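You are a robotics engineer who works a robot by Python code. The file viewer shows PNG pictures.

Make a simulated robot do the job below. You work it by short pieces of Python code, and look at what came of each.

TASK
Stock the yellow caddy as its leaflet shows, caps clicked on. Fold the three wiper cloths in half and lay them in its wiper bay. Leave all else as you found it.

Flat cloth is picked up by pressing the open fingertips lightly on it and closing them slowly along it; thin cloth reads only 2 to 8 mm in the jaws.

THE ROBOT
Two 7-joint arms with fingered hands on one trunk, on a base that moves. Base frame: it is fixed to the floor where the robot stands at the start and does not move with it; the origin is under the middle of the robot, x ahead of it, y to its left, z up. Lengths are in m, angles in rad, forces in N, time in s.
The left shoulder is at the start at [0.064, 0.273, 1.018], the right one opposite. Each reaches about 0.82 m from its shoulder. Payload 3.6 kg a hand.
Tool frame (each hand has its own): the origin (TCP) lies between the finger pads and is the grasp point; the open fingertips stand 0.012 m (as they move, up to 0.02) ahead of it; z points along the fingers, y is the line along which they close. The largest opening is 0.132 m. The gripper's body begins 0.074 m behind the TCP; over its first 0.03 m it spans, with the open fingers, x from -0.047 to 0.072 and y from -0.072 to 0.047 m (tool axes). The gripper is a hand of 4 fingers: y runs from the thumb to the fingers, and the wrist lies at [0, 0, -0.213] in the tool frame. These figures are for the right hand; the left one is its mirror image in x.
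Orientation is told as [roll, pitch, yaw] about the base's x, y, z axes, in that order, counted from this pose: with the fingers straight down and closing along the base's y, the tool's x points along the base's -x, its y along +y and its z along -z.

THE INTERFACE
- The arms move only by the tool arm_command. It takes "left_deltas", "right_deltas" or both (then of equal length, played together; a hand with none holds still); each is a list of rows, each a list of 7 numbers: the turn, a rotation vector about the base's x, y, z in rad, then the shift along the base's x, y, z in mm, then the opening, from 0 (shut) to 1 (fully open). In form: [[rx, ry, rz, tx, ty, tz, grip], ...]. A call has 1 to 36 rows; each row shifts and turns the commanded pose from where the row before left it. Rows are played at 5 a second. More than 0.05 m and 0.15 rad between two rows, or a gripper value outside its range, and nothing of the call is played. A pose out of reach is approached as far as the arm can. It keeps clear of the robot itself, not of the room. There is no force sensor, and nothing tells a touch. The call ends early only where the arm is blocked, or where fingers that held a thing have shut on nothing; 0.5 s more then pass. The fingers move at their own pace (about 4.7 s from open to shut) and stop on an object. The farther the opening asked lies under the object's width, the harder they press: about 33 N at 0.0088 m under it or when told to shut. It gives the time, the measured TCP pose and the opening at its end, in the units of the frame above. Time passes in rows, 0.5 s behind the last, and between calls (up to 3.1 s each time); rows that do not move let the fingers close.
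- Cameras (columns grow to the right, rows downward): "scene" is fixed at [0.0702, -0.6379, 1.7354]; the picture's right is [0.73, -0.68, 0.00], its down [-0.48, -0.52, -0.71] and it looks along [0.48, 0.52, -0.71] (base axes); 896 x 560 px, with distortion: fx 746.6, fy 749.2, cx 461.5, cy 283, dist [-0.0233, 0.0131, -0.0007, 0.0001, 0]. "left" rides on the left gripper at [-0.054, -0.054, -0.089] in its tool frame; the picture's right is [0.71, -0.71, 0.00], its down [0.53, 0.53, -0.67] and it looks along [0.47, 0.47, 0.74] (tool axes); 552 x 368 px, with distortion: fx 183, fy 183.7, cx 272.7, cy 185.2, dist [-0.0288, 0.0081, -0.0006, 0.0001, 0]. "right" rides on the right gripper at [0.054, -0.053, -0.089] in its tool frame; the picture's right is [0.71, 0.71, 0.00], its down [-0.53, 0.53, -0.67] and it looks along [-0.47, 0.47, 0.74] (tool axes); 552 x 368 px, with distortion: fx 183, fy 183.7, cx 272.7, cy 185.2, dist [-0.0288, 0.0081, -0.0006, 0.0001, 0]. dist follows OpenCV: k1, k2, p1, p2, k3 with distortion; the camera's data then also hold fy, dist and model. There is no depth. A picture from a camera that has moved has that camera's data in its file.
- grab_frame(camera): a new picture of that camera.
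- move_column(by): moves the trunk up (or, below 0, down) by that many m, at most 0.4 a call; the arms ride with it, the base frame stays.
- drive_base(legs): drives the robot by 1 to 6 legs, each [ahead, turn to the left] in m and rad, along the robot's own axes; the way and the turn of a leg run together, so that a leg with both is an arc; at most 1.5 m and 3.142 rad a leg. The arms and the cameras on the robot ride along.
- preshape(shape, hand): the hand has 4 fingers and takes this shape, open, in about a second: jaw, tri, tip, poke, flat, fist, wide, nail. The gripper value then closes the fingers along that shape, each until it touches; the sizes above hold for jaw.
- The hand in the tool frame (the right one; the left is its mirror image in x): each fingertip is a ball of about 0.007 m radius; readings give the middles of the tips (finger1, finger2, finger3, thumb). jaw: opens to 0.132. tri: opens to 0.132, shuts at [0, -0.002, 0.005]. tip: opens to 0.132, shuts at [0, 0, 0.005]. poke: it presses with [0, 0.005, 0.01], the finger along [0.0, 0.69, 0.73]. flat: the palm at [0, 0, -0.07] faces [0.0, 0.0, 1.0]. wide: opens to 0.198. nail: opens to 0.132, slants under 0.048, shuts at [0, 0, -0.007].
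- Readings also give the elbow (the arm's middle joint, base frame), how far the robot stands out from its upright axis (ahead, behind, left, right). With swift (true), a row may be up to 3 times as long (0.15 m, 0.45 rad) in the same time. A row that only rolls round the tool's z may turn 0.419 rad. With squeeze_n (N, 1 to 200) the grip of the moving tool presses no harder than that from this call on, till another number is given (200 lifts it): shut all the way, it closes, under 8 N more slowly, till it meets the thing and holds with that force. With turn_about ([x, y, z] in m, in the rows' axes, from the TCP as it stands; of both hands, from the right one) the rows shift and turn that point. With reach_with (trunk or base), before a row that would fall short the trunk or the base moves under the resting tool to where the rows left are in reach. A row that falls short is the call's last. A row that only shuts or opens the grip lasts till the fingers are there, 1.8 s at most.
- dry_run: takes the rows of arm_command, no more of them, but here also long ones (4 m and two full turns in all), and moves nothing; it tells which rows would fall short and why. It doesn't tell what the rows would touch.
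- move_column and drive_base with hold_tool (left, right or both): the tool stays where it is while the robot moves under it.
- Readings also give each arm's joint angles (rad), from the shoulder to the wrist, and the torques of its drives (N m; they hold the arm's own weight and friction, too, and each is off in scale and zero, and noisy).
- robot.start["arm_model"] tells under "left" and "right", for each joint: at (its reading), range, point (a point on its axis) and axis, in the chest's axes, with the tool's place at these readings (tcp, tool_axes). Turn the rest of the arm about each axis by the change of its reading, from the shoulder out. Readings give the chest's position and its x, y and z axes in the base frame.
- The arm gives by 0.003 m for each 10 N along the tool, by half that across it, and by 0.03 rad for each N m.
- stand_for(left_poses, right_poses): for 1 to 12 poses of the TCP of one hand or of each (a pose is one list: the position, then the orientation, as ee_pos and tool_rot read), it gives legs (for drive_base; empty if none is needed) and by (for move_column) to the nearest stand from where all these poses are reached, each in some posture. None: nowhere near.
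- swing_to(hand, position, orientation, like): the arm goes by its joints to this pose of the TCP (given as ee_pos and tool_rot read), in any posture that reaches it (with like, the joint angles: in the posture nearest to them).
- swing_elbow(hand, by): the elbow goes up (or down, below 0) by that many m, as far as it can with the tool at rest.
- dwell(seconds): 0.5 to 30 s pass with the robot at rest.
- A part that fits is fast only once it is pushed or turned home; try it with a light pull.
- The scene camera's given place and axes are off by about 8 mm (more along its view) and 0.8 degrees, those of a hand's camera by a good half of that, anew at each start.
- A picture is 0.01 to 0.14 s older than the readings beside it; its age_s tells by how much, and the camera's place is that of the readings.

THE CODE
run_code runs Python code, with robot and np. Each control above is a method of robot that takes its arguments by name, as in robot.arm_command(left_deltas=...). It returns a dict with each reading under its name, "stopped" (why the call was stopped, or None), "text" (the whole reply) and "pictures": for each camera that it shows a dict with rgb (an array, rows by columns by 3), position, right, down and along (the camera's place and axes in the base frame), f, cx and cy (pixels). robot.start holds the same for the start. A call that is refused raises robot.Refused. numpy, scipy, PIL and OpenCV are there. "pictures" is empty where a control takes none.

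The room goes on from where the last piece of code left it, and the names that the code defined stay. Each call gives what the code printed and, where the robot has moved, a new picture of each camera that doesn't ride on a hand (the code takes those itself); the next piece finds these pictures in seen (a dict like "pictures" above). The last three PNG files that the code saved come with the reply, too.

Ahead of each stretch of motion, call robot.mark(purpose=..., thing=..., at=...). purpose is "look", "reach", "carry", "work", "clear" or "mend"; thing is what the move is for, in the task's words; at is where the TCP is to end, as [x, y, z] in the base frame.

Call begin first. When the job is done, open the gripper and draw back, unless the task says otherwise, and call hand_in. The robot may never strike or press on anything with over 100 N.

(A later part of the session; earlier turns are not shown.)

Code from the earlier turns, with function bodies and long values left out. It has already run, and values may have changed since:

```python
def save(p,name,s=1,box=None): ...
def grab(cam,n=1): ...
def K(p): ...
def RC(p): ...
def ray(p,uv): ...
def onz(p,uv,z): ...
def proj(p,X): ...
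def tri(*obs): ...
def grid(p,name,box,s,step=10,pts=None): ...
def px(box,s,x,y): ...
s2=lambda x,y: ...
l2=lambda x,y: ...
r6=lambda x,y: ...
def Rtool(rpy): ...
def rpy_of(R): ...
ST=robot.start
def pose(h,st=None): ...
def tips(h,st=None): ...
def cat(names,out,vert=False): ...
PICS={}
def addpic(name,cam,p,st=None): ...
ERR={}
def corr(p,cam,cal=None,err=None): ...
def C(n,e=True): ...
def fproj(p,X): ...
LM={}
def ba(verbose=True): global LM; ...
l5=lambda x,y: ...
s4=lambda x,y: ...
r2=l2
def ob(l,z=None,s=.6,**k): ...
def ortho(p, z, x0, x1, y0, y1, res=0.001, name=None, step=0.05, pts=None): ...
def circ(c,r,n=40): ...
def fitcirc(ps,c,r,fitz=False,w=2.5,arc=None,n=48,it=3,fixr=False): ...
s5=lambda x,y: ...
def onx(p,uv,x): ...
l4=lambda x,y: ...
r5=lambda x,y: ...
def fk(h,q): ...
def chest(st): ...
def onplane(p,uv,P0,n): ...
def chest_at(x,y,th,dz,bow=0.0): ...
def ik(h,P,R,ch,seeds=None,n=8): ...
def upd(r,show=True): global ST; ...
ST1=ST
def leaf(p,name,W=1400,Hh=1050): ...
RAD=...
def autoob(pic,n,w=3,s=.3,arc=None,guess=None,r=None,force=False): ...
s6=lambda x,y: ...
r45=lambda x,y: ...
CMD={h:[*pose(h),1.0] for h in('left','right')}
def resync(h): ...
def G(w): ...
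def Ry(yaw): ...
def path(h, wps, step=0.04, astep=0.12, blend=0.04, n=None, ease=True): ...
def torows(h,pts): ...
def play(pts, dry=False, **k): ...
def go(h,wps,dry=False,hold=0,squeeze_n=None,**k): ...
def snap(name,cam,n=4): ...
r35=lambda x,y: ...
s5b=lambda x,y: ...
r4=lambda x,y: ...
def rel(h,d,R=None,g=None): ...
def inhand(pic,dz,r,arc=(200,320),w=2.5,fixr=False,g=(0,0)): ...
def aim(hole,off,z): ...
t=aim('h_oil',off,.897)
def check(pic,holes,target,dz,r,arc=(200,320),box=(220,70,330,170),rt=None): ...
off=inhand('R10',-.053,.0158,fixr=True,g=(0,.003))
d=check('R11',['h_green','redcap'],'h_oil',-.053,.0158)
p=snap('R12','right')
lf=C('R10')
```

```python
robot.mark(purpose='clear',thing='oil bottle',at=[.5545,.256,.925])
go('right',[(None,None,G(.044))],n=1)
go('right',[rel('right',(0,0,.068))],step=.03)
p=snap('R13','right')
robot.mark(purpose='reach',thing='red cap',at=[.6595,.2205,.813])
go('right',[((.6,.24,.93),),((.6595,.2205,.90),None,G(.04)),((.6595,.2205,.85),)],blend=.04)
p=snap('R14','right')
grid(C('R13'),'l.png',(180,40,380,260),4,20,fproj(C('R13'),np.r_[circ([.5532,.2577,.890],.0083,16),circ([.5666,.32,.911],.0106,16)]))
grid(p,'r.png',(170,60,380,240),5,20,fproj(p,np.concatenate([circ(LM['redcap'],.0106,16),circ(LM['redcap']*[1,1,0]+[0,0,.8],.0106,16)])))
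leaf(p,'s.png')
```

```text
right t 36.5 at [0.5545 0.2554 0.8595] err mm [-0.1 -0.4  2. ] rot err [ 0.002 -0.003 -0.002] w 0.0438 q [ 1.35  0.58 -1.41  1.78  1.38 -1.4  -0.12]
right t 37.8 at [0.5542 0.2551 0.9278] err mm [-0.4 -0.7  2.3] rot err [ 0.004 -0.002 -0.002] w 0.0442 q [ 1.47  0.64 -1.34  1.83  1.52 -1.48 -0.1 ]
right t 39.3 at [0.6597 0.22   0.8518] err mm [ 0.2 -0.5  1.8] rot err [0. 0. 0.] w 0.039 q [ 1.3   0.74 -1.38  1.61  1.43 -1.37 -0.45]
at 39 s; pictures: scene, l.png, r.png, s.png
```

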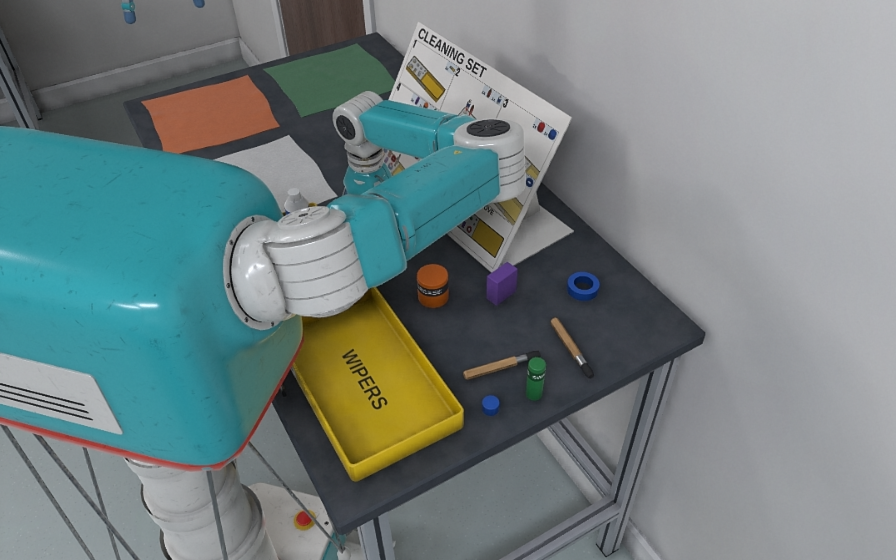

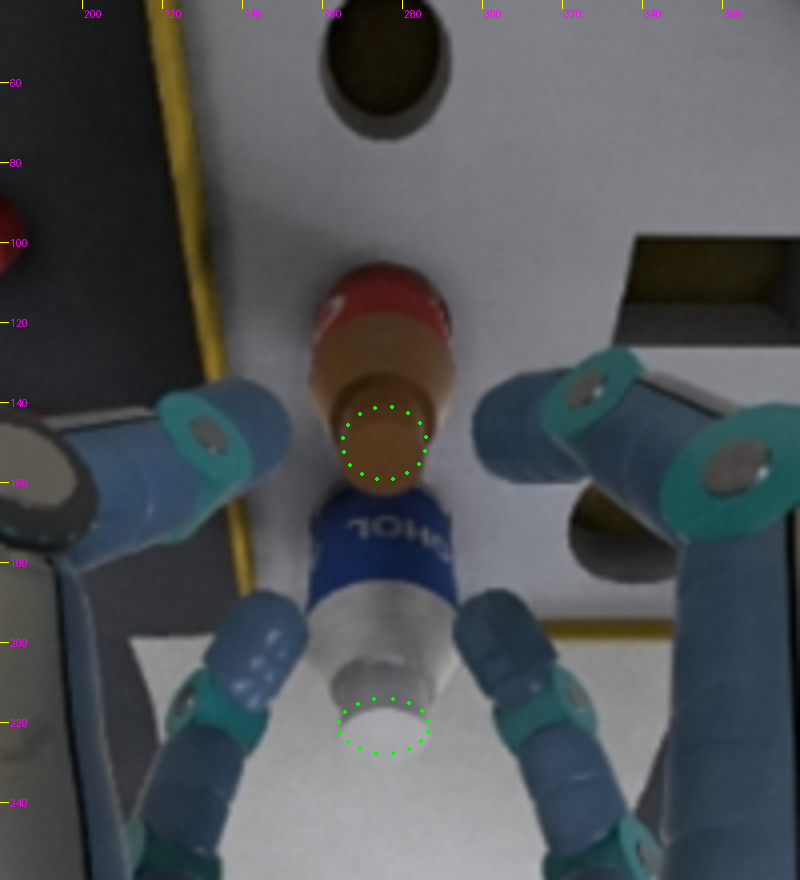

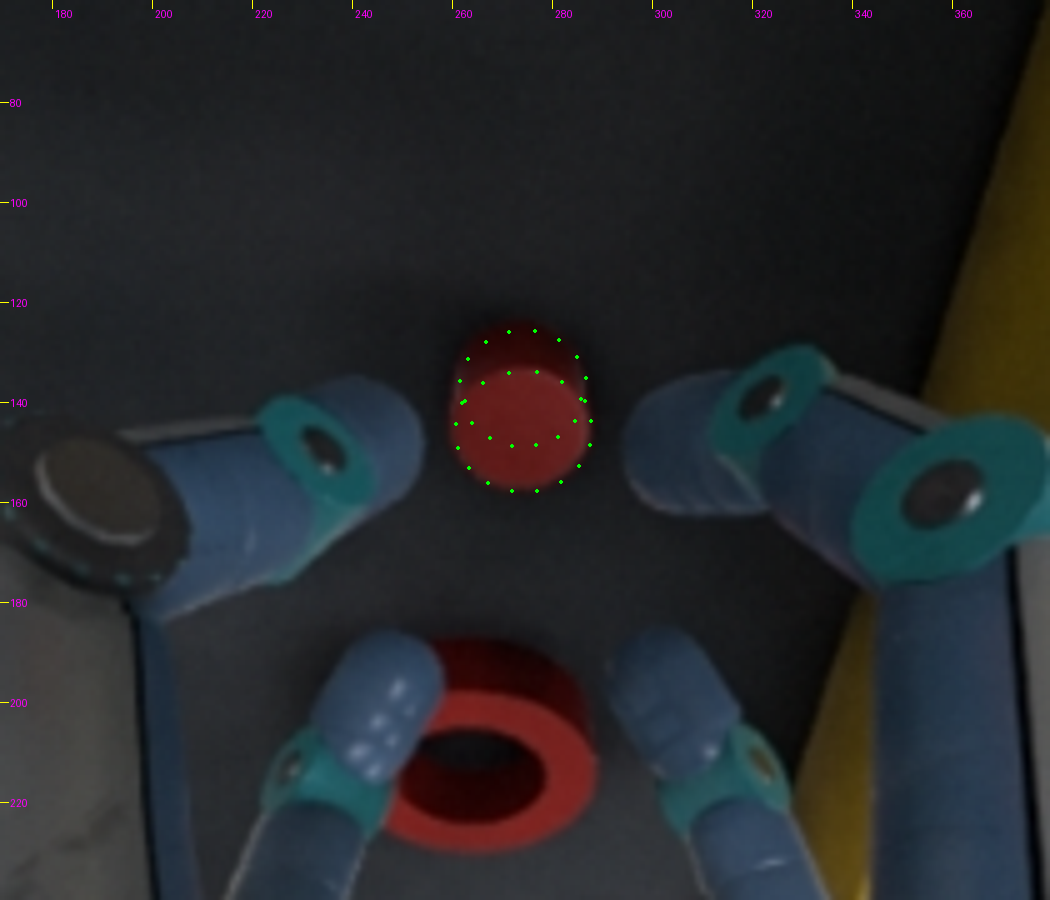

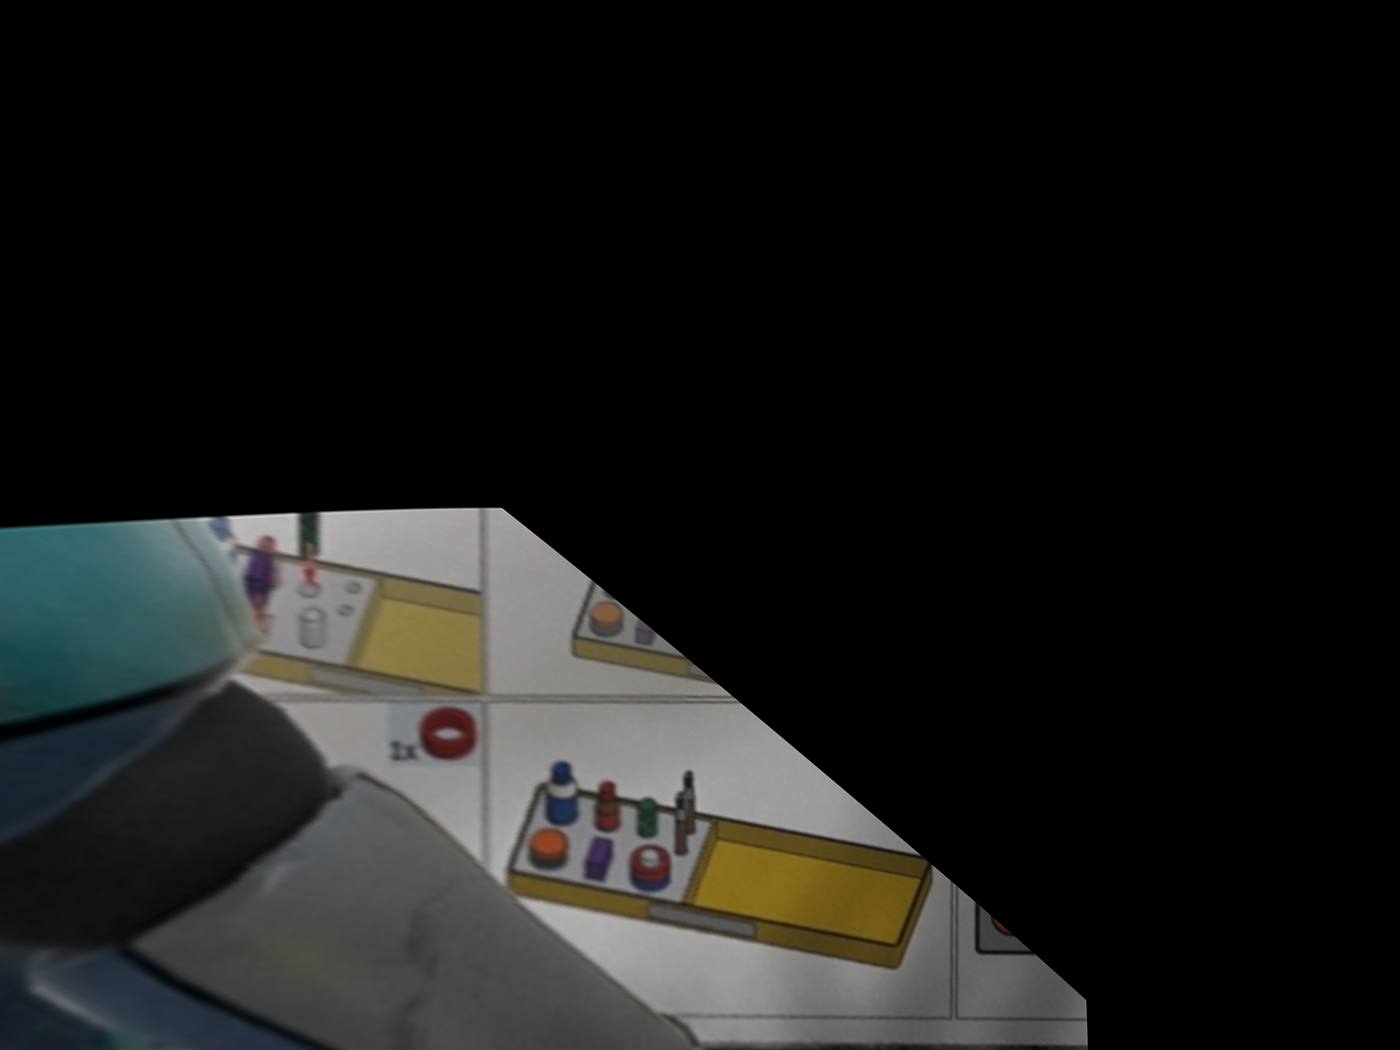

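```python
autoob('R14','redcap');autoob('R14','redring',arc=(-100,100) if 0 else (60,260))
autoob('R13','h_green',guess=LM['h_green']+[.001,.001,0]);autoob('R7','h_oil',guess=LM['h_oil']+[.001,.001,0]);autoob('R7','redring',guess=LM['redring']+[.001,.001,0]);autoob('R7','redcap',guess=LM['redcap']+[.001,.001,0])
autoob('R12','h_green',guess=LM['h_green']+[.001,.001,0])
ba()
print(LM['redcap'],LM['redring'],LM['h_oil'],LM['h_alc'])
for pic in('R14','R4','R10','S0'):
    p=C(pic);c=LM['redcap'];a=np.degrees(np.arctan2(*(p['position']-c)[[1,0]]))
    f=lambda z:fitcirc([p],[c[0],c[1],z],.0106,arc=(a-50,a+50),fixr=True,w=2.)[0]
    d=(c-p['position'])[:2];d/=np.linalg.norm(d)
    print(pic,[(z,round((f(z)-c)[:2]@d*1000,1)) for z in(.796,.798,.80)])
for z in(.888,.890,.892,.894): print(z,fitcirc([C('R13')],[.5535,.259,z],.0083,arc=(0,160),fixr=True)[0],fitcirc([C('R12')],[.5535,.26+(.89-z),z],.0083,arc=(0,160),fixr=True,w=4)[0])
for z in(.909,.911,.913): print(z,fitcirc([C('R13')],[.5666,.321,z],.0106,arc=(20,140),fixr=True)[0],fitcirc([C('R7')],[.5666,.321,z],.0106,arc=(0,160),fixr=True)[0])
```

```text
R14 redcap [0.6593 0.2182 0.8141] 0.0107 0.11 48 OK [-0.6962 -0.5993]
R14 redring [0.6879 0.299  0.8142] 0.0273 0.09 48 OK [-0.4153 -0.3134]
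R13 h_green [0.541 0.204 0.834] 0.0135 0.11 48 OK [ 1.1694 -0.0962]
R7 h_oil [0.5531 0.2582 0.834 ] 0.0169 0.11 48 OK [ 1.0736 -1.0671]
R7 redring [0.6869 0.2997 0.8142] 0.0272 0.1 48 OK [ 0.8239 -1.0091]
R7 redcap [0.6584 0.2193 0.8141] 0.0106 0.11 48 OK [ 1.0928 -1.1484]
R12 h_green [0.5416 0.2032 0.834 ] 0.0135 0.11 48 OK [ 0.3082 -1.5619]
fix S0 [-1.5072  0.982 ]
cost 28.447302306665154 {'scene': array([ 0.0019,  0.0036,  0.0055, -0.0037,  0.0014,  0.0054]), 'left': array([-0.0011,  0.0002,  0.0007,  0.0007, -0.0032,  0.0054]), 'right': array([-0.0016, -0.0005,  0.0018, -0.0046, -0.0005,  0.0017])} {'ins': np.float64(0.8338320092904355), 'pu': np.float64(0.8447551317747699), 'rim': np.float64(0.8406408640628188), 'tab': np.float64(0.8002761066793439)}
L0 [ 0.0023 -0.0004  0.0011  0.0007 -0.0004 -0.0024]
R0 [-0.0013  0.0015 -0.0004 -0.0028  0.0013 -0.0013]
R1 [0.0007 0.0008 0.0002 0.0011 0.0008 0.0014]
L1 [ 0.0011 -0.0002  0.0002 -0.0008 -0.0021 -0.0004]
R2 [ 0.001   0.0015 -0.0007  0.0036 -0.0005 -0.0029]
R4 [-0.0001 -0.0004  0.0002  0.0002 -0.0007  0.0009]
R5 [-0.0004 -0.0001 -0.     -0.0004 -0.001   0.0006]
R7 [ 0.0001 -0.0004  0.0007  0.0001 -0.0006  0.0004]
R8 [-0.0014 -0.0001 -0.0004 -0.0001  0.0011  0.002 ]
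R10 [-0.0004 -0.0008 -0.0001 -0.0006  0.0003 -0.0006]
R11 [-0.0006 -0.0005 -0.0001 -0.0003  0.0003  0.0002]
R12 [-0.0005 -0.0002 -0.     -0.0001  0.0002  0.    ]
R13 [ 0.0001 -0.0009 -0.0001 -0.0006 -0.     -0.    ]
R14 [-0.0003  0.0006  0.0001  0.0002  0.0002 -0.0001]
[0.6591 0.2189 0.814 ] [0.6877 0.2997 0.8142] [0.5533 0.2579 0.8339] [0.5674 0.3207 0.8338]
R14 [(0.796, np.float64(0.8)), (0.798, np.float64(-0.1)), (0.8, np.float64(-0.9))]
R4 [(0.796, np.float64(0.7)), (0.798, np.float64(-0.1)), (0.8, np.float64(-1.0))]
R10 [(0.796, np.float64(1.2)), (0.798, np.float64(-0.0)), (0.8, np.float64(-1.2))]
S0 [(0.796, np.float64(2.4)), (0.798, np.float64(0.2)), (0.8, np.float64(-2.0))]
0.888 [0.5545 0.262  0.888 ] [0.5555 0.2682 0.888 ]
0.89 [0.5542 0.2606 0.89  ] [0.555 0.265 0.89 ]
0.892 [0.5539 0.2591 0.892 ] [0.5544 0.2617 0.892 ]
0.894 [0.5537 0.2577 0.894 ] [0.5537 0.2584 0.894 ]
0.909 [0.5677 0.3257 0.909 ] [0.5673 0.3227 0.909 ]
0.911 [0.5673 0.3228 0.911 ] [0.5671 0.3212 0.911 ]
0.913 [0.5669 0.32   0.913 ] [0.5668 0.3198 0.913 ]
at 39 s; pictures: none, as the robot has not moved
```

```python
def cmd_for(h,ptrue,pic):
    # command that brings the true TCP to ptrue, using the errors seen at picture pic
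    return np.array(ptrue)-ERR[pic][:3]-(pose(h)[0]-CMD[h][0])
t=cmd_for('right',[LM['redcap'][0]-.0003,LM['redcap'][1]-.0015,.812],'R14');print(t)
robot.mark(purpose='reach',thing='red cap',at=list(t))
go('right',[(t,None,G(.032))],step=.015)
go('right',[(None,None,0)],n=1,squeeze_n=40)
print(ST['right_fingertips'],pose('right')[0])
p=snap('R15','right');grid(p,'r.png',(220,120,330,220),9,10)
zc=pose('right')[0][2];inhand('R15',.814-zc,.0106,arc=(0,360),g=(0,.002))
```

```text
[0.6588 0.2173 0.8101]
right t 40.4 at [0.6585 0.217  0.8126] err mm [-0.3 -0.3  2.5] rot err [-0.001 -0.001 -0.002] w 0.0314 q [ 1.26  0.71 -1.44  1.57  1.39 -1.3  -0.46]
right t 41.9 at [0.6585 0.2171 0.8121] err mm [-0.3 -0.2  2. ] rot err [-0.001 -0.001  0.   ] w 0.0186 q [ 1.26  0.71 -1.44  1.57  1.39 -1.3  -0.46]
[[0.0132, 0.0003, 0.0042], [0.001, 0.0139, 0.004], [-0.0139, 0.0001, 0.0039], [0.0003, -0.0131, 0.0047]] [0.6585 0.2171 0.8121]
inhand 0.0018999999999999018 [0.2 3.3 1.9] 0.0107 0.2 48
at 42 s; pictures: scene, r.png
```

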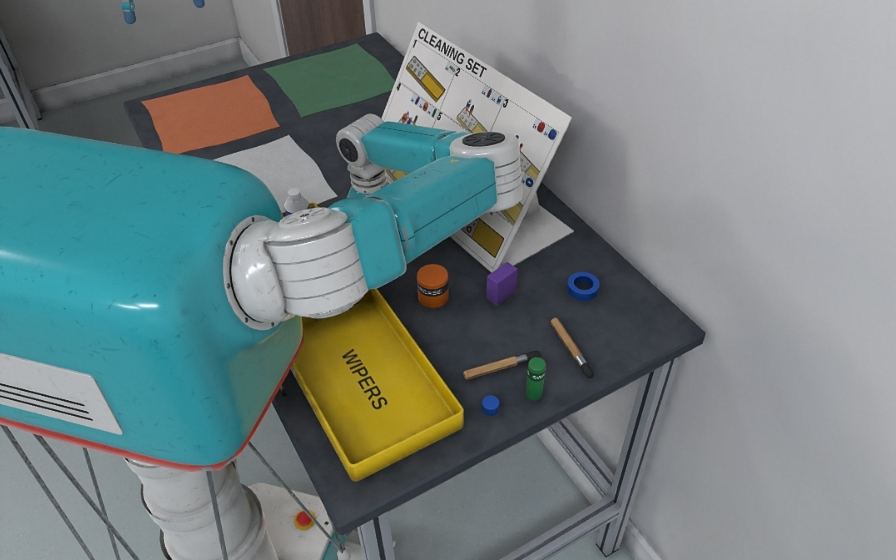

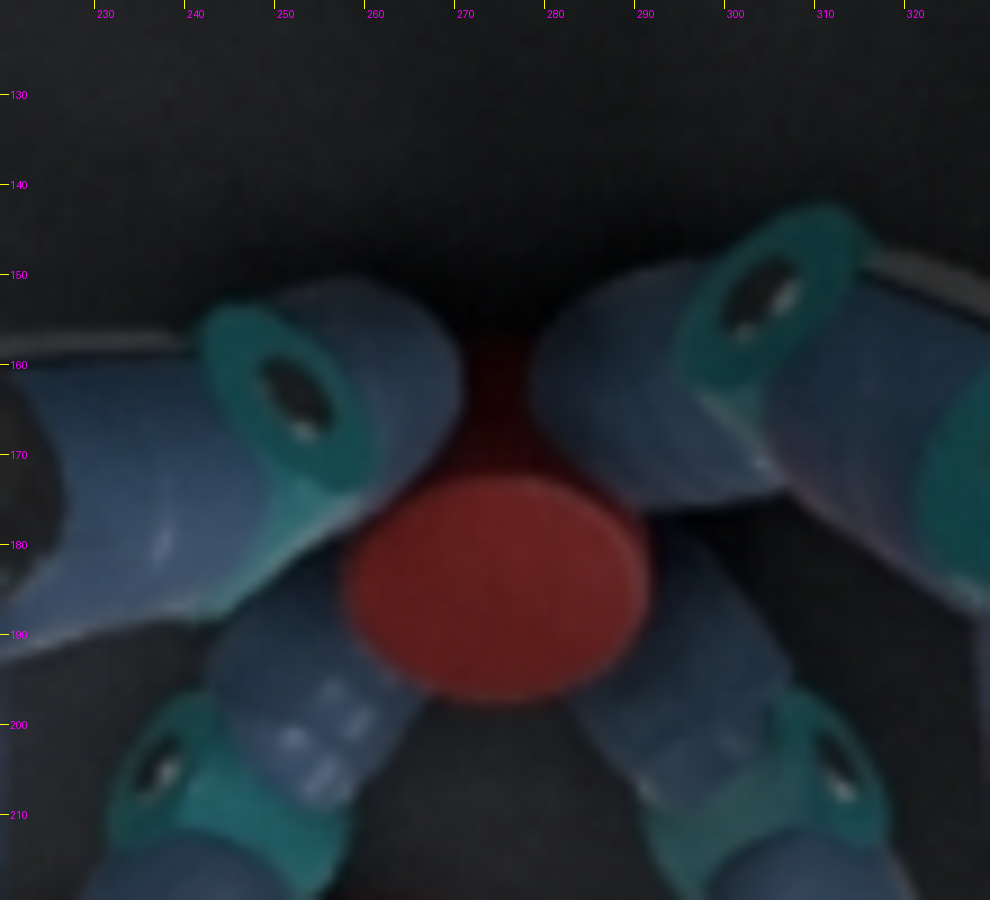

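```python
t=np.array([.5537-.0002+.0006,.258-.003+.0013,.919])
robot.mark(purpose='carry',thing='red cap',at=[t[0],t[1],.90])
go('right',[rel('right',(0,0,.125)),((t[0],t[1],.94),),(t,)],blend=.04)
print(ST['right_fingertips'])
p=snap('R16','right');autoob('R16','h_green');autoob('R16','redring',arc=(0,100));ba(False);p=C('R16');print(ERR['R16'])
off=inhand('R16',.002,.0106,arc=(0,360),g=(0,.003))
tt=pose('right')[0]+ERR['R16'][:3];print('cap',tt+off)
grid(p,'r.png',(220,100,330,220),9,10,np.r_[fproj(p,circ([.5537,.258,.894],.0083,24)),fproj(p,circ(tt+off-[0,0,.016],.0106,50))])
```

```text
right t 43.7 at [0.5539 0.2561 0.921 ] err mm [-0.2 -0.2  2. ] rot err [ 0.003  0.002 -0.002] w 0.0186 q [ 1.45  0.63 -1.35  1.82  1.51 -1.48 -0.1 ]
[[0.0132, 0.0003, 0.0042], [0.001, 0.0139, 0.004], [-0.0139, 0.0001, 0.0039], [0.0003, -0.0131, 0.0047]]
R16 h_green [0.5414 0.2039 0.8338] 0.0135 0.1 48 OK [-0.2512  1.4351]
R16 redring [0.6881 0.3001 0.8142] 0.0273 0.11 23 OK [-0.1257  0.3282]
[-0.0003 -0.0007  0.0001 -0.0002  0.      0.0014]
inhand 0.002 [0.1 3.3 2. ] 0.0107 0.2 48
cap [0.5537 0.2586 0.9231]
at 44 s; pictures: scene, r.png
```

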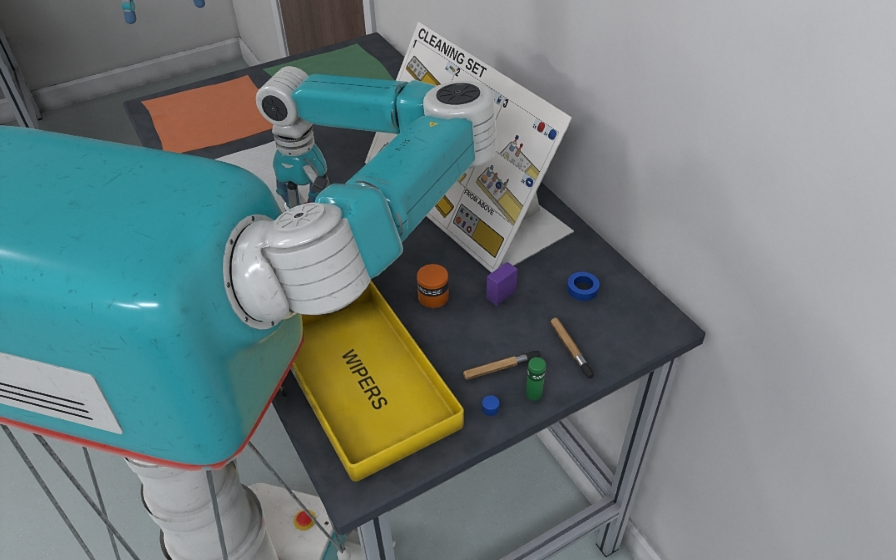

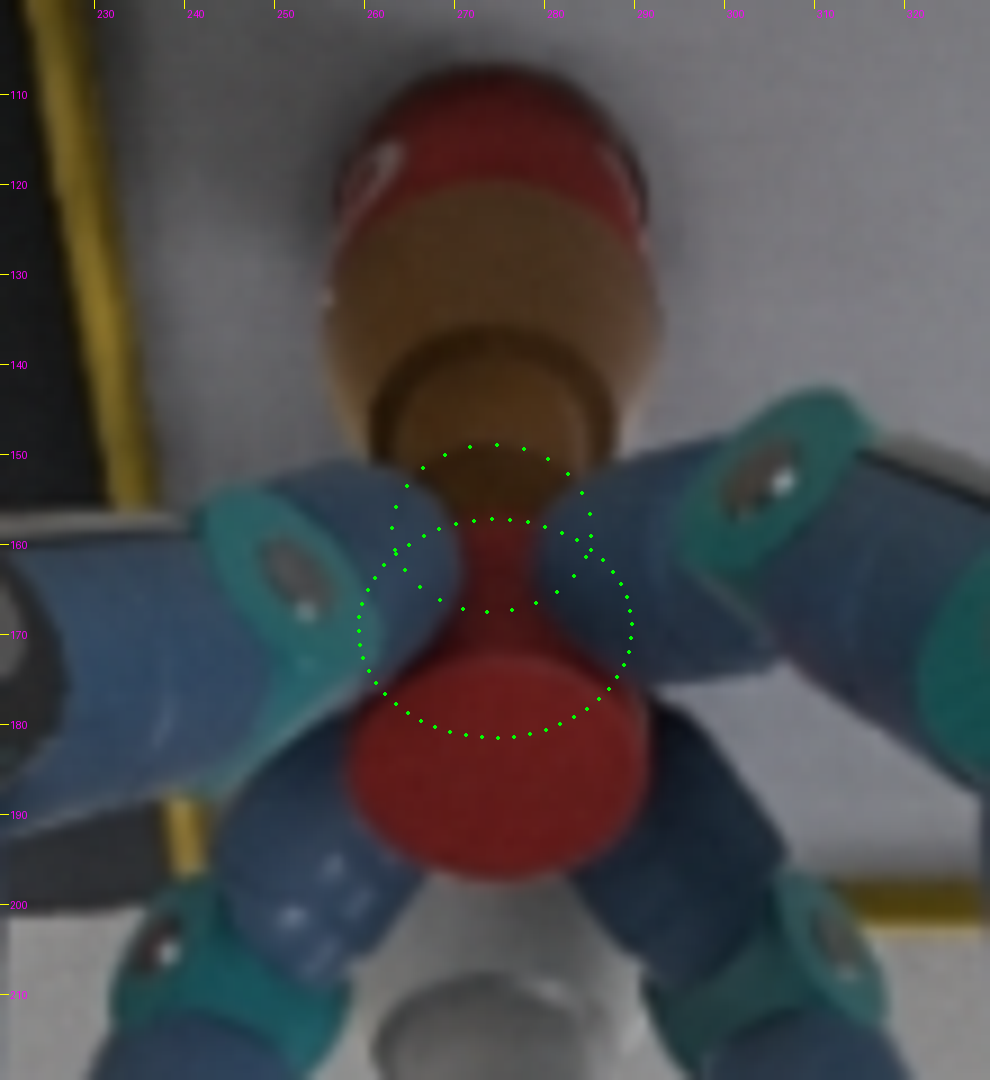

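```python
robot.mark(purpose='work',thing='red cap',at=[t[0],t[1],.894])
print(ST['right_joint torques'])
go('right',[rel('right',(0,-.0004,-.027))],step=.007)
print(ST['right_joint torques'],ST['right_fingertips'])
p=snap('R17','right');grid(p,'r.png',(220,100,330,220),8,10);inhand('R17',.002,.0106,arc=(0,360),g=(0,.003))
```

```text
[13.39, 4.39, 6.16, 0.3, 0.11, 0.04, -0.04]
right t 45.0 at [0.5545 0.2558 0.8956] err mm [ 0.4 -0.1  3.6] rot err [ 0.004  0.    -0.002] w 0.0186 q [ 1.41  0.61 -1.38  1.81  1.46 -1.44 -0.11]
[12.41, 3.04, 5.05, 0.07, 0.13, 0.05, -0.01] [[0.0132, 0.0003, 0.0042], [0.001, 0.0139, 0.004], [-0.0139, 0.0001, 0.0039], [0.0003, -0.0131, 0.0047]]
inhand 0.002 [0.2 3.1 2. ] 0.0107 0.21 48
at 45 s; pictures: scene, r.png
```

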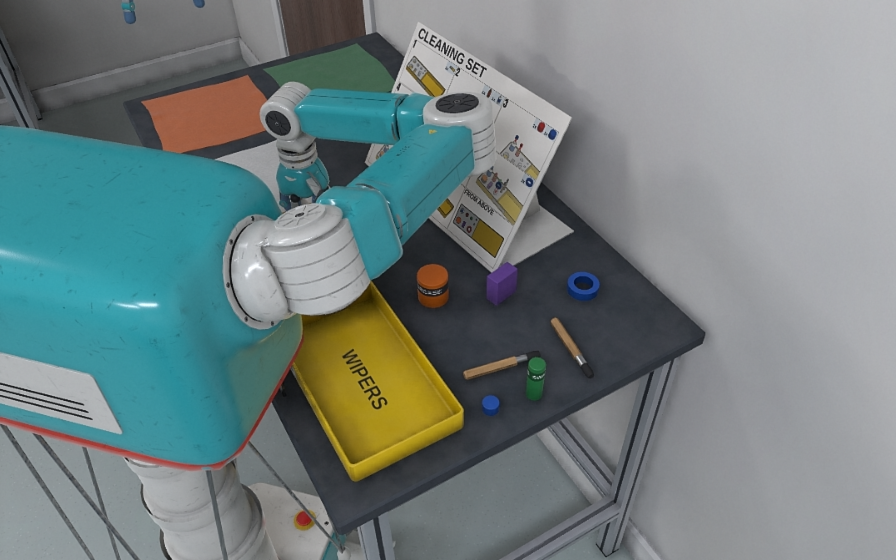

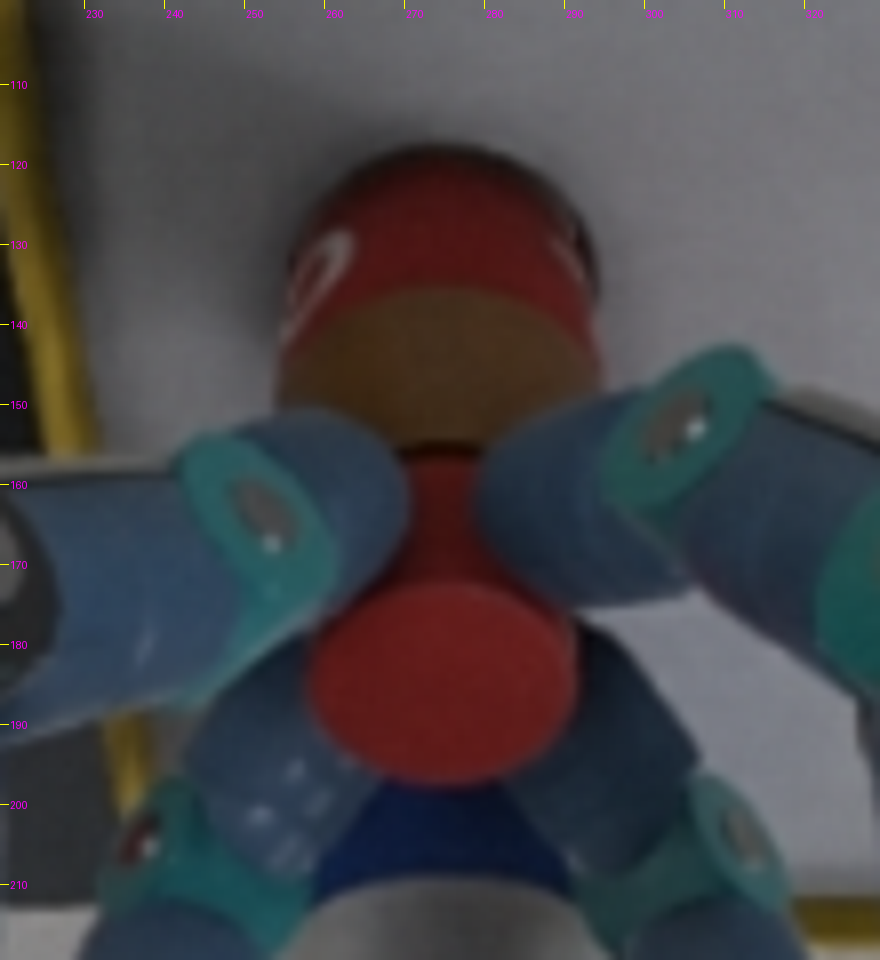

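```python
go('right',[rel('right',(0,0,-.008))],step=.003,ease=False)
print(ST['right_joint torques'],ST['right_fingertips'])
p=snap('R18','right');grid(p,'r.png',(220,100,330,220),8,10);inhand('R18',.002,.0106,arc=(0,360),g=(0,.003))
```

```text
right t 45.8 at [0.5543 0.2564 0.8933] err mm [0.2 0.5 9.3] rot err [ 0.008 -0.001 -0.002] w 0.0189 q [ 1.41  0.61 -1.38  1.8   1.45 -1.44 -0.11]
[8.7, 1.69, 1.9, -0.33, -0.01, 0.44, 0.03] [[0.0132, 0.0003, 0.0042], [0.0001, 0.0128, 0.0034], [-0.0131, -0.0001, 0.0036], [0.0003, -0.0131, 0.0047]]
inhand 0.002 [0.3 4.  2. ] 0.011 0.32 48
at 46 s; pictures: scene, r.png
```

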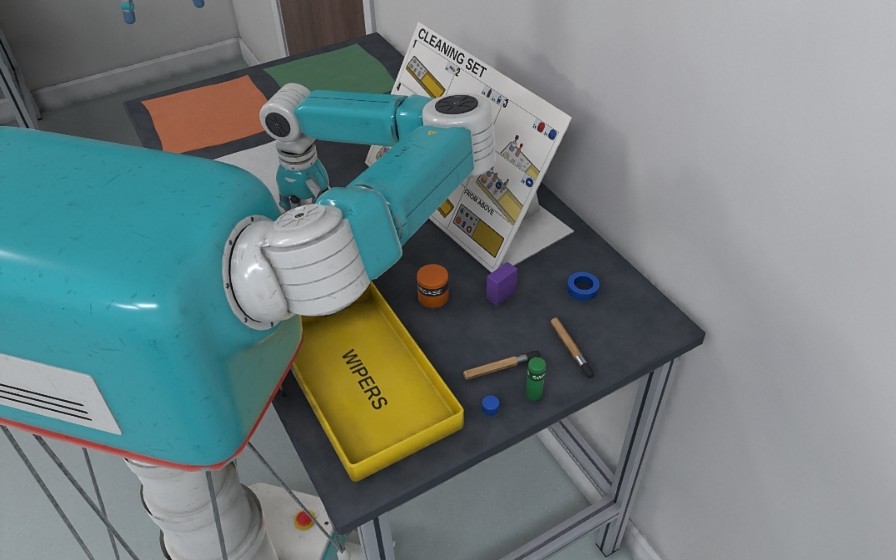

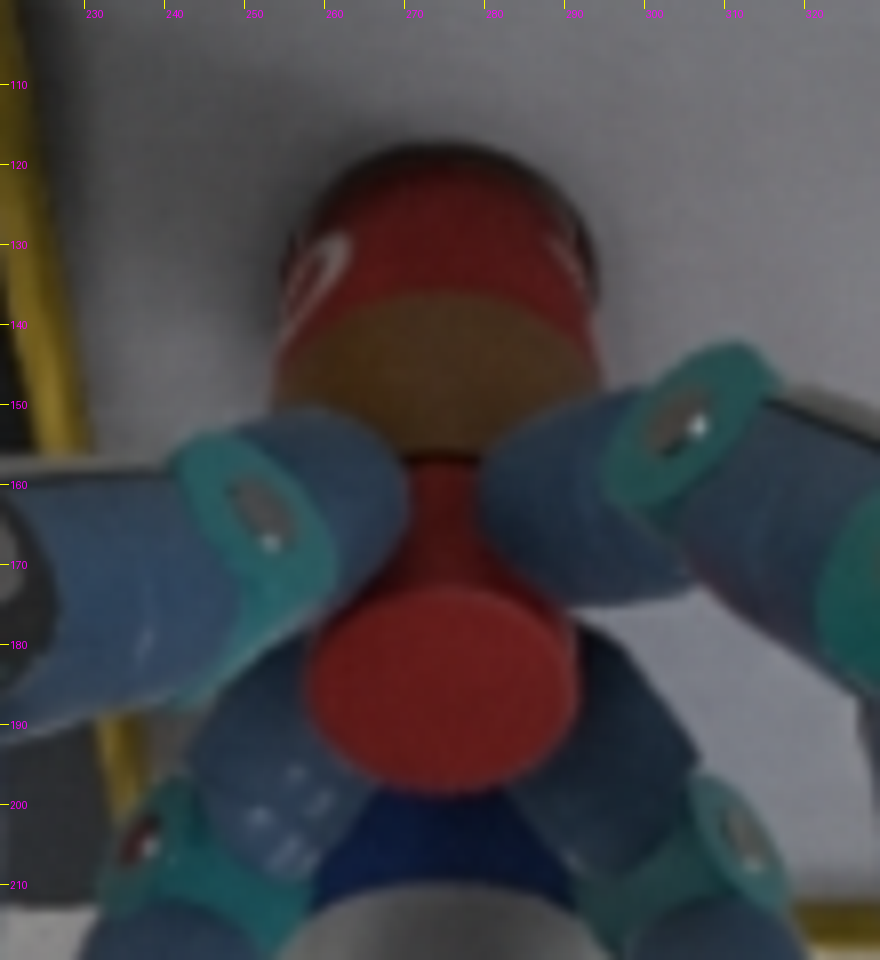

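```python
go('right',[rel('right',(0,0,-.008))],step=.003,ease=False)
print(ST['right_joint torques'],ST['right_fingertips'])
p=snap('R19','right');grid(p,'r.png',(220,100,330,220),8,10);inhand('R19',.002,.0106,arc=(0,360),g=(0,.004))
def prof(n,u=275,v0=145,v1=165): print(n,PICS[n]['p']['rgb'][v0:v1,u-1:u+2].mean(1)[:,:2].round().astype(int).T)
for n in('R17','R18','R19'): prof(n)
```

```text
right t 46.7 at [0.5543 0.2571 0.8926] err mm [ 0.2  1.2 16.6] rot err [ 0.011 -0.004 -0.003] w 0.0189 q [ 1.4   0.61 -1.38  1.8   1.45 -1.44 -0.11]
[3.37, -0.07, -1.83, -1.01, -0.24, 1.08, -0.03] [[0.0128, -0.0007, 0.0027], [0.0001, 0.0128, 0.0034], [-0.0131, -0.0001, 0.0036], [0.0003, -0.0131, 0.0047]]
inhand 0.002 [0.4 4.7 2. ] 0.011 0.2 48
R17 [[64 66 65 62 62 62 61 60 61 59 35 32 52 68 70 68 66 64 62 62]
 [45 46 46 44 44 43 42 42 43 41 16  8 18 23 21 20 20 19 19 20]]
R18 [[65 65 66 66 64 62 62 62 61 61 58 41 38 58 67 67 66 65 63 62]
 [45 45 46 46 45 42 43 43 42 42 39 21 10 20 21 20 19 19 18 17]]
R19 [[65 64 64 63 63 63 61 62 58 57 56 54 43 45 60 63 64 62 61 63]
 [45 44 44 44 44 44 43 43 40 38 40 36 21 14 20 20 19 17 17 18]]
at 47 s; pictures: scene, r.png
```

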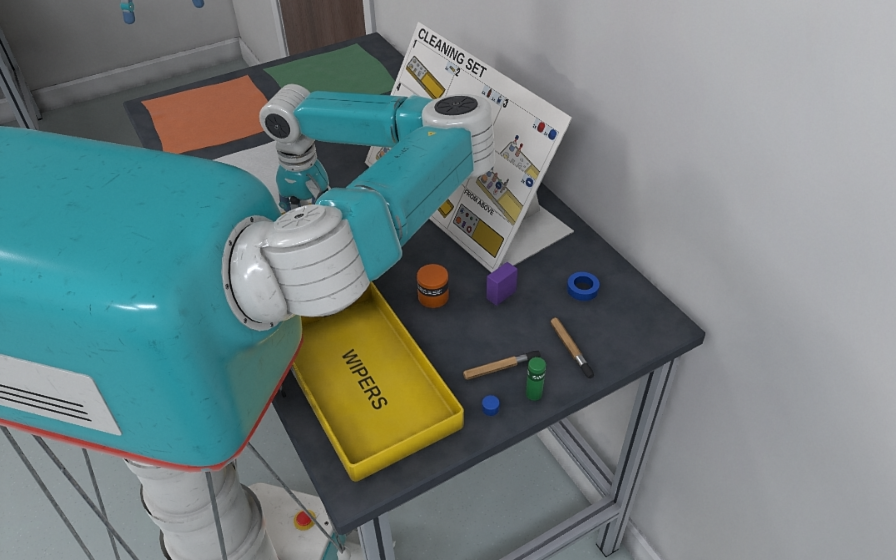

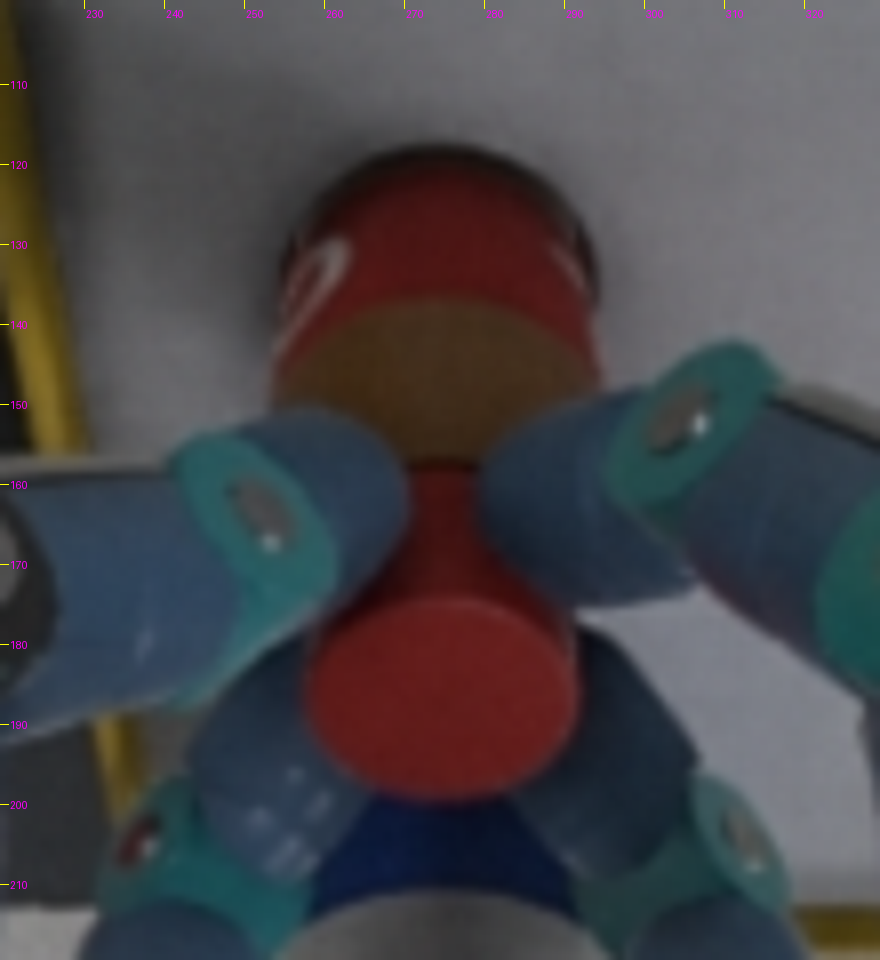

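```python
go('right',[rel('right',(0,0,.016+.007))],step=.008,ease=False)
print(ST['right_joint torques'],ST['right_fingertips'])
p=snap('R20','right');grid(p,'r.png',(220,100,330,220),8,10);prof('R20')
```

```text
right t 47.6 at [0.5544 0.2557 0.9012] err mm [ 0.3 -0.2  2.2] rot err [ 0.003  0.002 -0.002] w 0.0189 q [ 1.42  0.61 -1.36  1.81  1.47 -1.45 -0.11]
[13.99, 4.06, 6.39, 0.41, 0.18, -0.01, 0.03] [[0.0129, 0.0002, 0.0042], [0.0001, 0.0128, 0.0034], [-0.0131, -0.0001, 0.0036], [0.0003, -0.0131, 0.0047]]
R20 [[66 65 66 66 66 65 63 62 62 62 58 39 52 68 72 69 67 65 64 65]
 [45 45 45 46 45 44 44 43 42 42 38 14 16 23 22 20 19 18 18 19]]
at 48 s; pictures: scene, r.png
```

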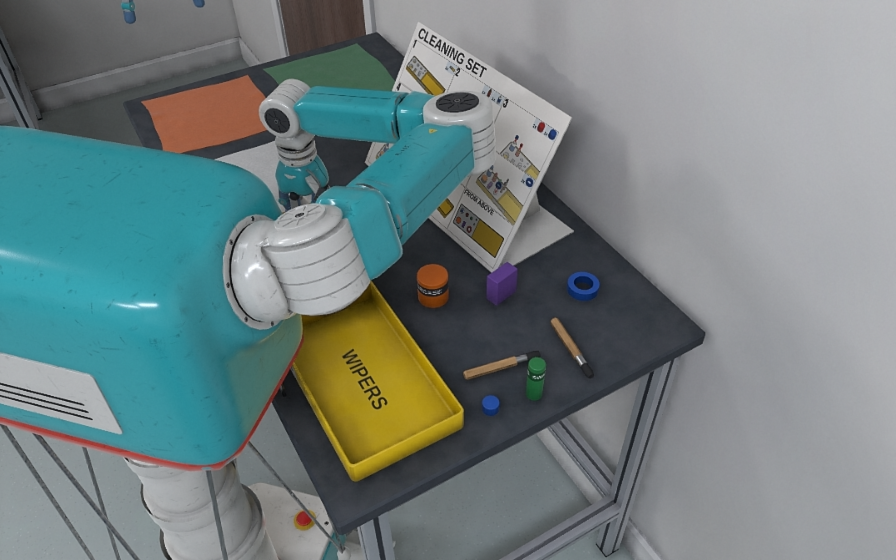

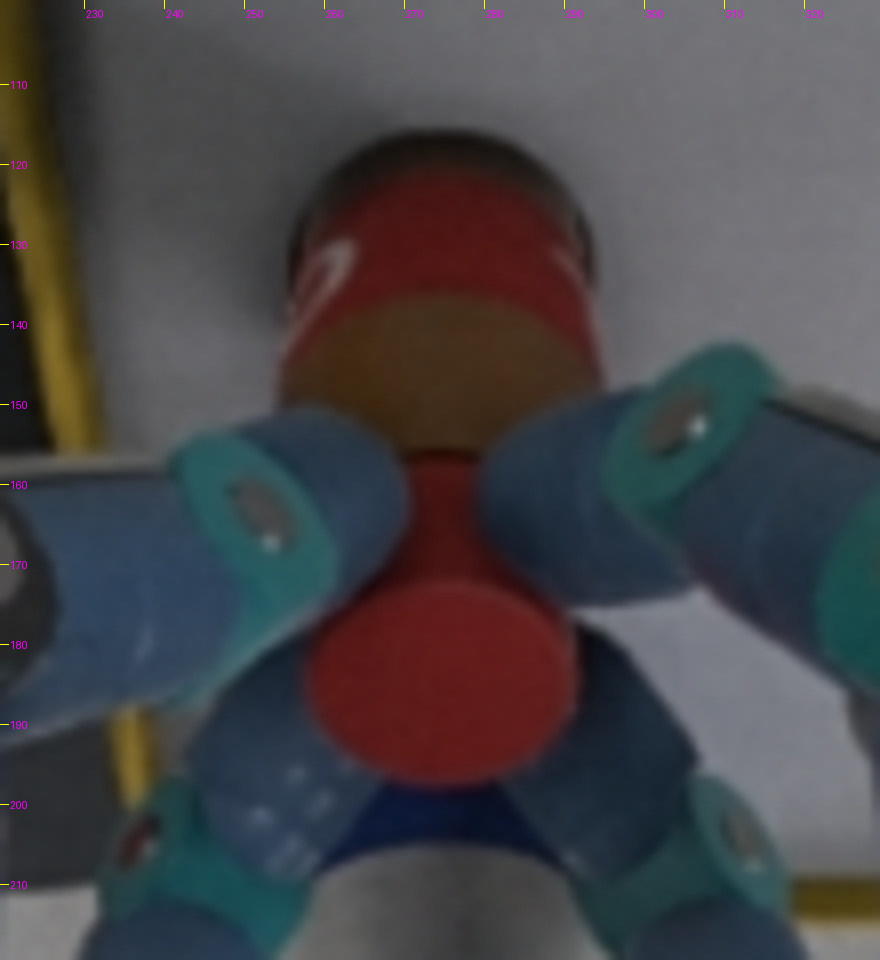

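```python
go('right',[rel('right',(0,0,-.0065))],n=2)
robot.mark(purpose='clear',thing='red cap',at=[.554,.256,.93])
go('right',[(None,None,G(.036))],n=1)
def intool(pic,uv,y):
    p=C(pic,False);t,R=pose('right',PICS[pic].get('st',ST1));o,d=ray(p,uv);o=R.T@(o-t);d=R.T@d;return o+d*(y-o[1])/d[1]
for pic,a,b in[('R1',r2(770,196),r2(787,298)),('R2',r35(866,432),r35(998,527)),('R8',r35(825,457),r35(952,537)),('R14',px((170,60),5,762,398),px((170,60),5,942,494)),('R9',px((130,60),4,738,345),px((130,60),4,877,412))]:
    print(pic,intool(pic,a,-.008),intool(pic,b,-.009))
print(ST['right_elbow'],ST['chest position'])
autoob('S1','bluecap');p=C('S1');c=LM['bluecap'];print(c,[ (z,fitcirc([p],onz(p,fproj(p,c)[0],z),.013)[0]) for z in(.812,.814,.816)],fitcirc([p],[.552,-.188,.798],.013,arc=(170,280),fixr=True))
wp=[rel('right',(0,0,.04)),((.59,.05,.925),),((.585,-.10,.88),),((.553,-.188,.86),)]
go('right',wp,dry=True)
```

```text
right t 48.4 at [0.5544 0.2554 0.8944] err mm [ 0.3 -0.5  1.9] rot err [ 0.003  0.002 -0.002] w 0.0189 q [ 1.41  0.61 -1.37  1.81  1.46 -1.44 -0.11]
right t 49.5 at [0.5546 0.2552 0.8942] err mm [ 0.5 -0.7  1.7] rot err [ 0.003  0.002 -0.002] w 0.0371 q [ 1.41  0.61 -1.37  1.81  1.46 -1.44 -0.11]
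R1 [ 0.0674 -0.008  -0.0144] [ 0.0578 -0.009  -0.0414]
R2 [ 0.0519 -0.008  -0.0122] [ 0.056  -0.009  -0.0399]
R8 [ 0.0464 -0.008  -0.0107] [ 0.0526 -0.009  -0.0376]
R14 [ 0.0394 -0.008  -0.0108] [ 0.0482 -0.009  -0.0369]
R9 [ 0.0348 -0.008  -0.0109] [ 0.0452 -0.009  -0.036 ]
[0.655, -0.0139, 1.147] [0.1774, 0.1084, 1.1603]
S1 bluecap [ 0.5546 -0.1853  0.8104] 0.0129 0.1 48 OK [-0.0461  0.0782]
[ 0.5548 -0.1853  0.8104] [(0.812, array([ 0.5538, -0.1861,  0.812 ])), (0.814, array([ 0.5527, -0.1871,  0.814 ])), (0.816, array([ 0.5517, -0.1881,  0.816 ]))] (array([ 0.5532, -0.187 ,  0.798 ]), 0.013, 0.11, 48)
14 every row is in reach
right fingertips at the last pose, as now bent (base frame): [[0.533, -0.201, 0.857], [0.54, -0.168, 0.857], [0.574, -0.175, 0.857], [0.566, -0.208, 0.857]]
at 50 s; pictures: scene
```

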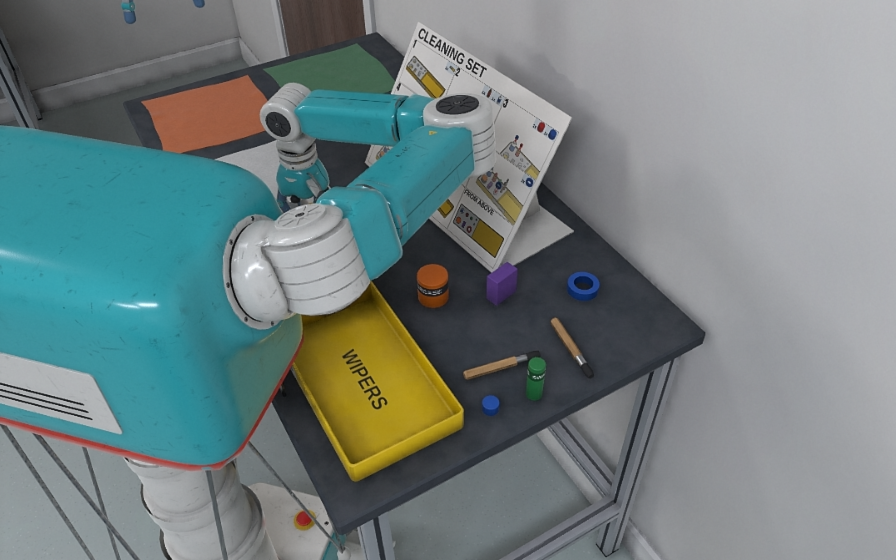

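```python
robot.mark(purpose='reach',thing='blue cap',at=[.5535,-.188,.812])
wp=[rel('right',(0,0,.04)),((.59,.05,.925),),((.575,-.11,.885),),((.5535,-.188,.868),),((.5535,-.188,.85),)]
go('right',wp,blend=.035)
p=snap('R21','right');LM['bluecap']=np.array([.553,-.187,.814]);autoob('R21','bluecap',w=4);ba(False);p=C('R21');print(LM['bluecap'],ERR['R21'])
c=LM['bluecap'];print([fitcirc([p],[c[0],c[1],z],.013,arc=(210,310),fixr=True,w=2)[0] for z in(.796,.798,.8)])
save(p,'r.png',2)
```

```text
right t 53.8 at [ 0.5527 -0.189   0.8518] err mm [-0.8 -1.   1.8] rot err [0.001 0.003 0.001] w 0.0374 q [-0.8   1.31  0.38  2.47  1.19 -1.4  -1.03]
R21 bluecap [ 0.5546 -0.1886  0.814 ] 0.0129 0.19 48 OK [-2.4409 -1.3755]
[ 0.555  -0.1852  0.8097] [-0.0002  0.0007  0.0004  0.0004  0.0001  0.0001]
[array([ 0.5551, -0.187 ,  0.796 ]), array([ 0.5549, -0.1878,  0.798 ]), array([ 0.5527, -0.1863,  0.8   ])]
at 54 s; pictures: scene, r.png
```

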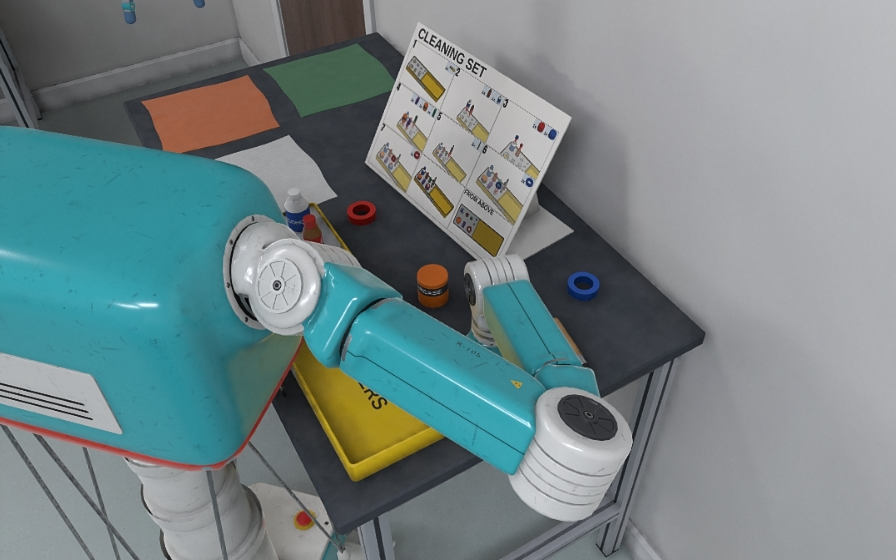

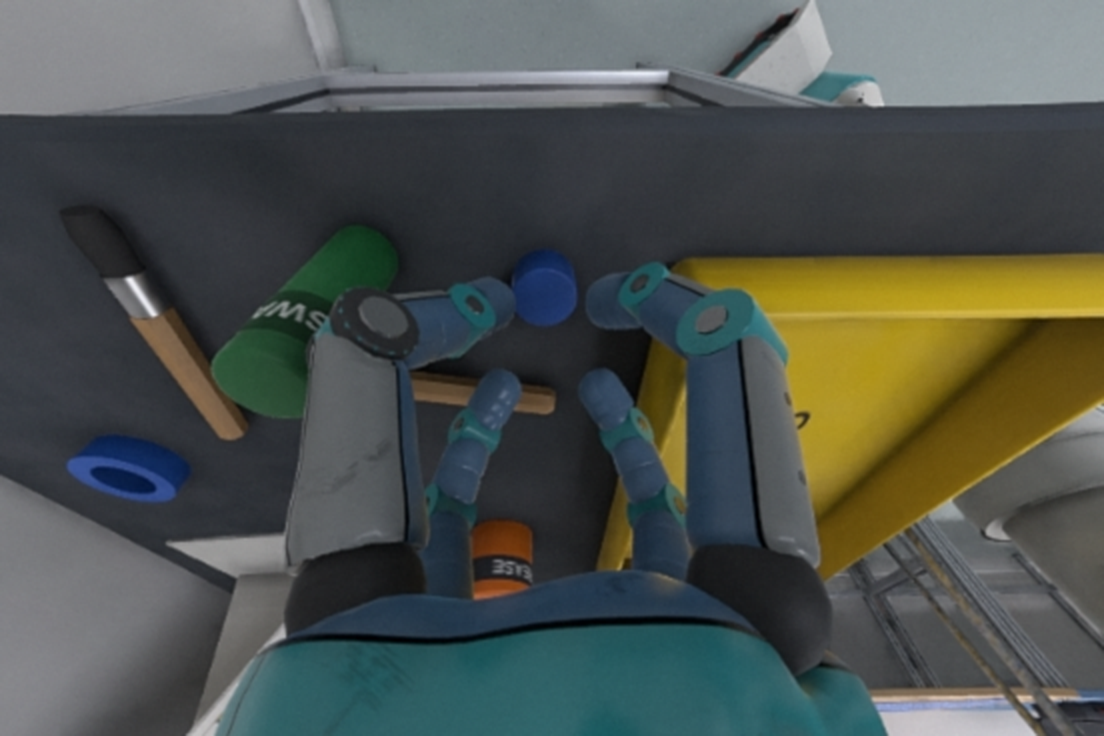

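```python
print(ST['right_elbow'])
t=np.array([.5546-.0003,-.1885-.002,.8118])-(pose('right')[0]-CMD['right'][0])
go('right',[(t,)],step=.015)
go('right',[(None,None,0)],n=1,squeeze_n=40)
print(ST['right_fingertips'],pose('right')[0])
p=snap('R22','right');grid(p,'r.png',(220,120,330,220),8,10)
for dz in(.002,0,-.002): inhand('R22',dz,.013,arc=(0,360),g=(0,.003-dz*-1+-.002))
```

```text
[0.403, -0.4301, 1.1261]
right t 55.1 at [ 0.5545 -0.1896  0.8134] err mm [-0.6 -0.1  3.4] rot err [-0.001  0.002  0.001] w 0.0378 q [-0.72  1.29  0.18  2.4   1.07 -1.34 -1.03]
right t 57.5 at [ 0.5548 -0.1898  0.8125] err mm [-0.3 -0.3  2.5] rot err [0.001 0.003 0.001] w 0.023 q [-0.72  1.29  0.18  2.4   1.08 -1.33 -1.04]
[[0.0167, 0.0004, 0.004], [0.0003, 0.016, 0.0037], [-0.0149, 0.0004, 0.004], [0.0005, -0.015, 0.0035]] [ 0.5548 -0.1898  0.8125]
inhand 0.002 [-0.7  2.4  2. ] 0.0129 0.21 48
inhand 0 [-0.3  4.1  0. ] 0.0132 0.23 48
inhand -0.002 [-0.4  3.5 -2. ] 0.0132 0.43 30
at 58 s; pictures: scene, r.png
```

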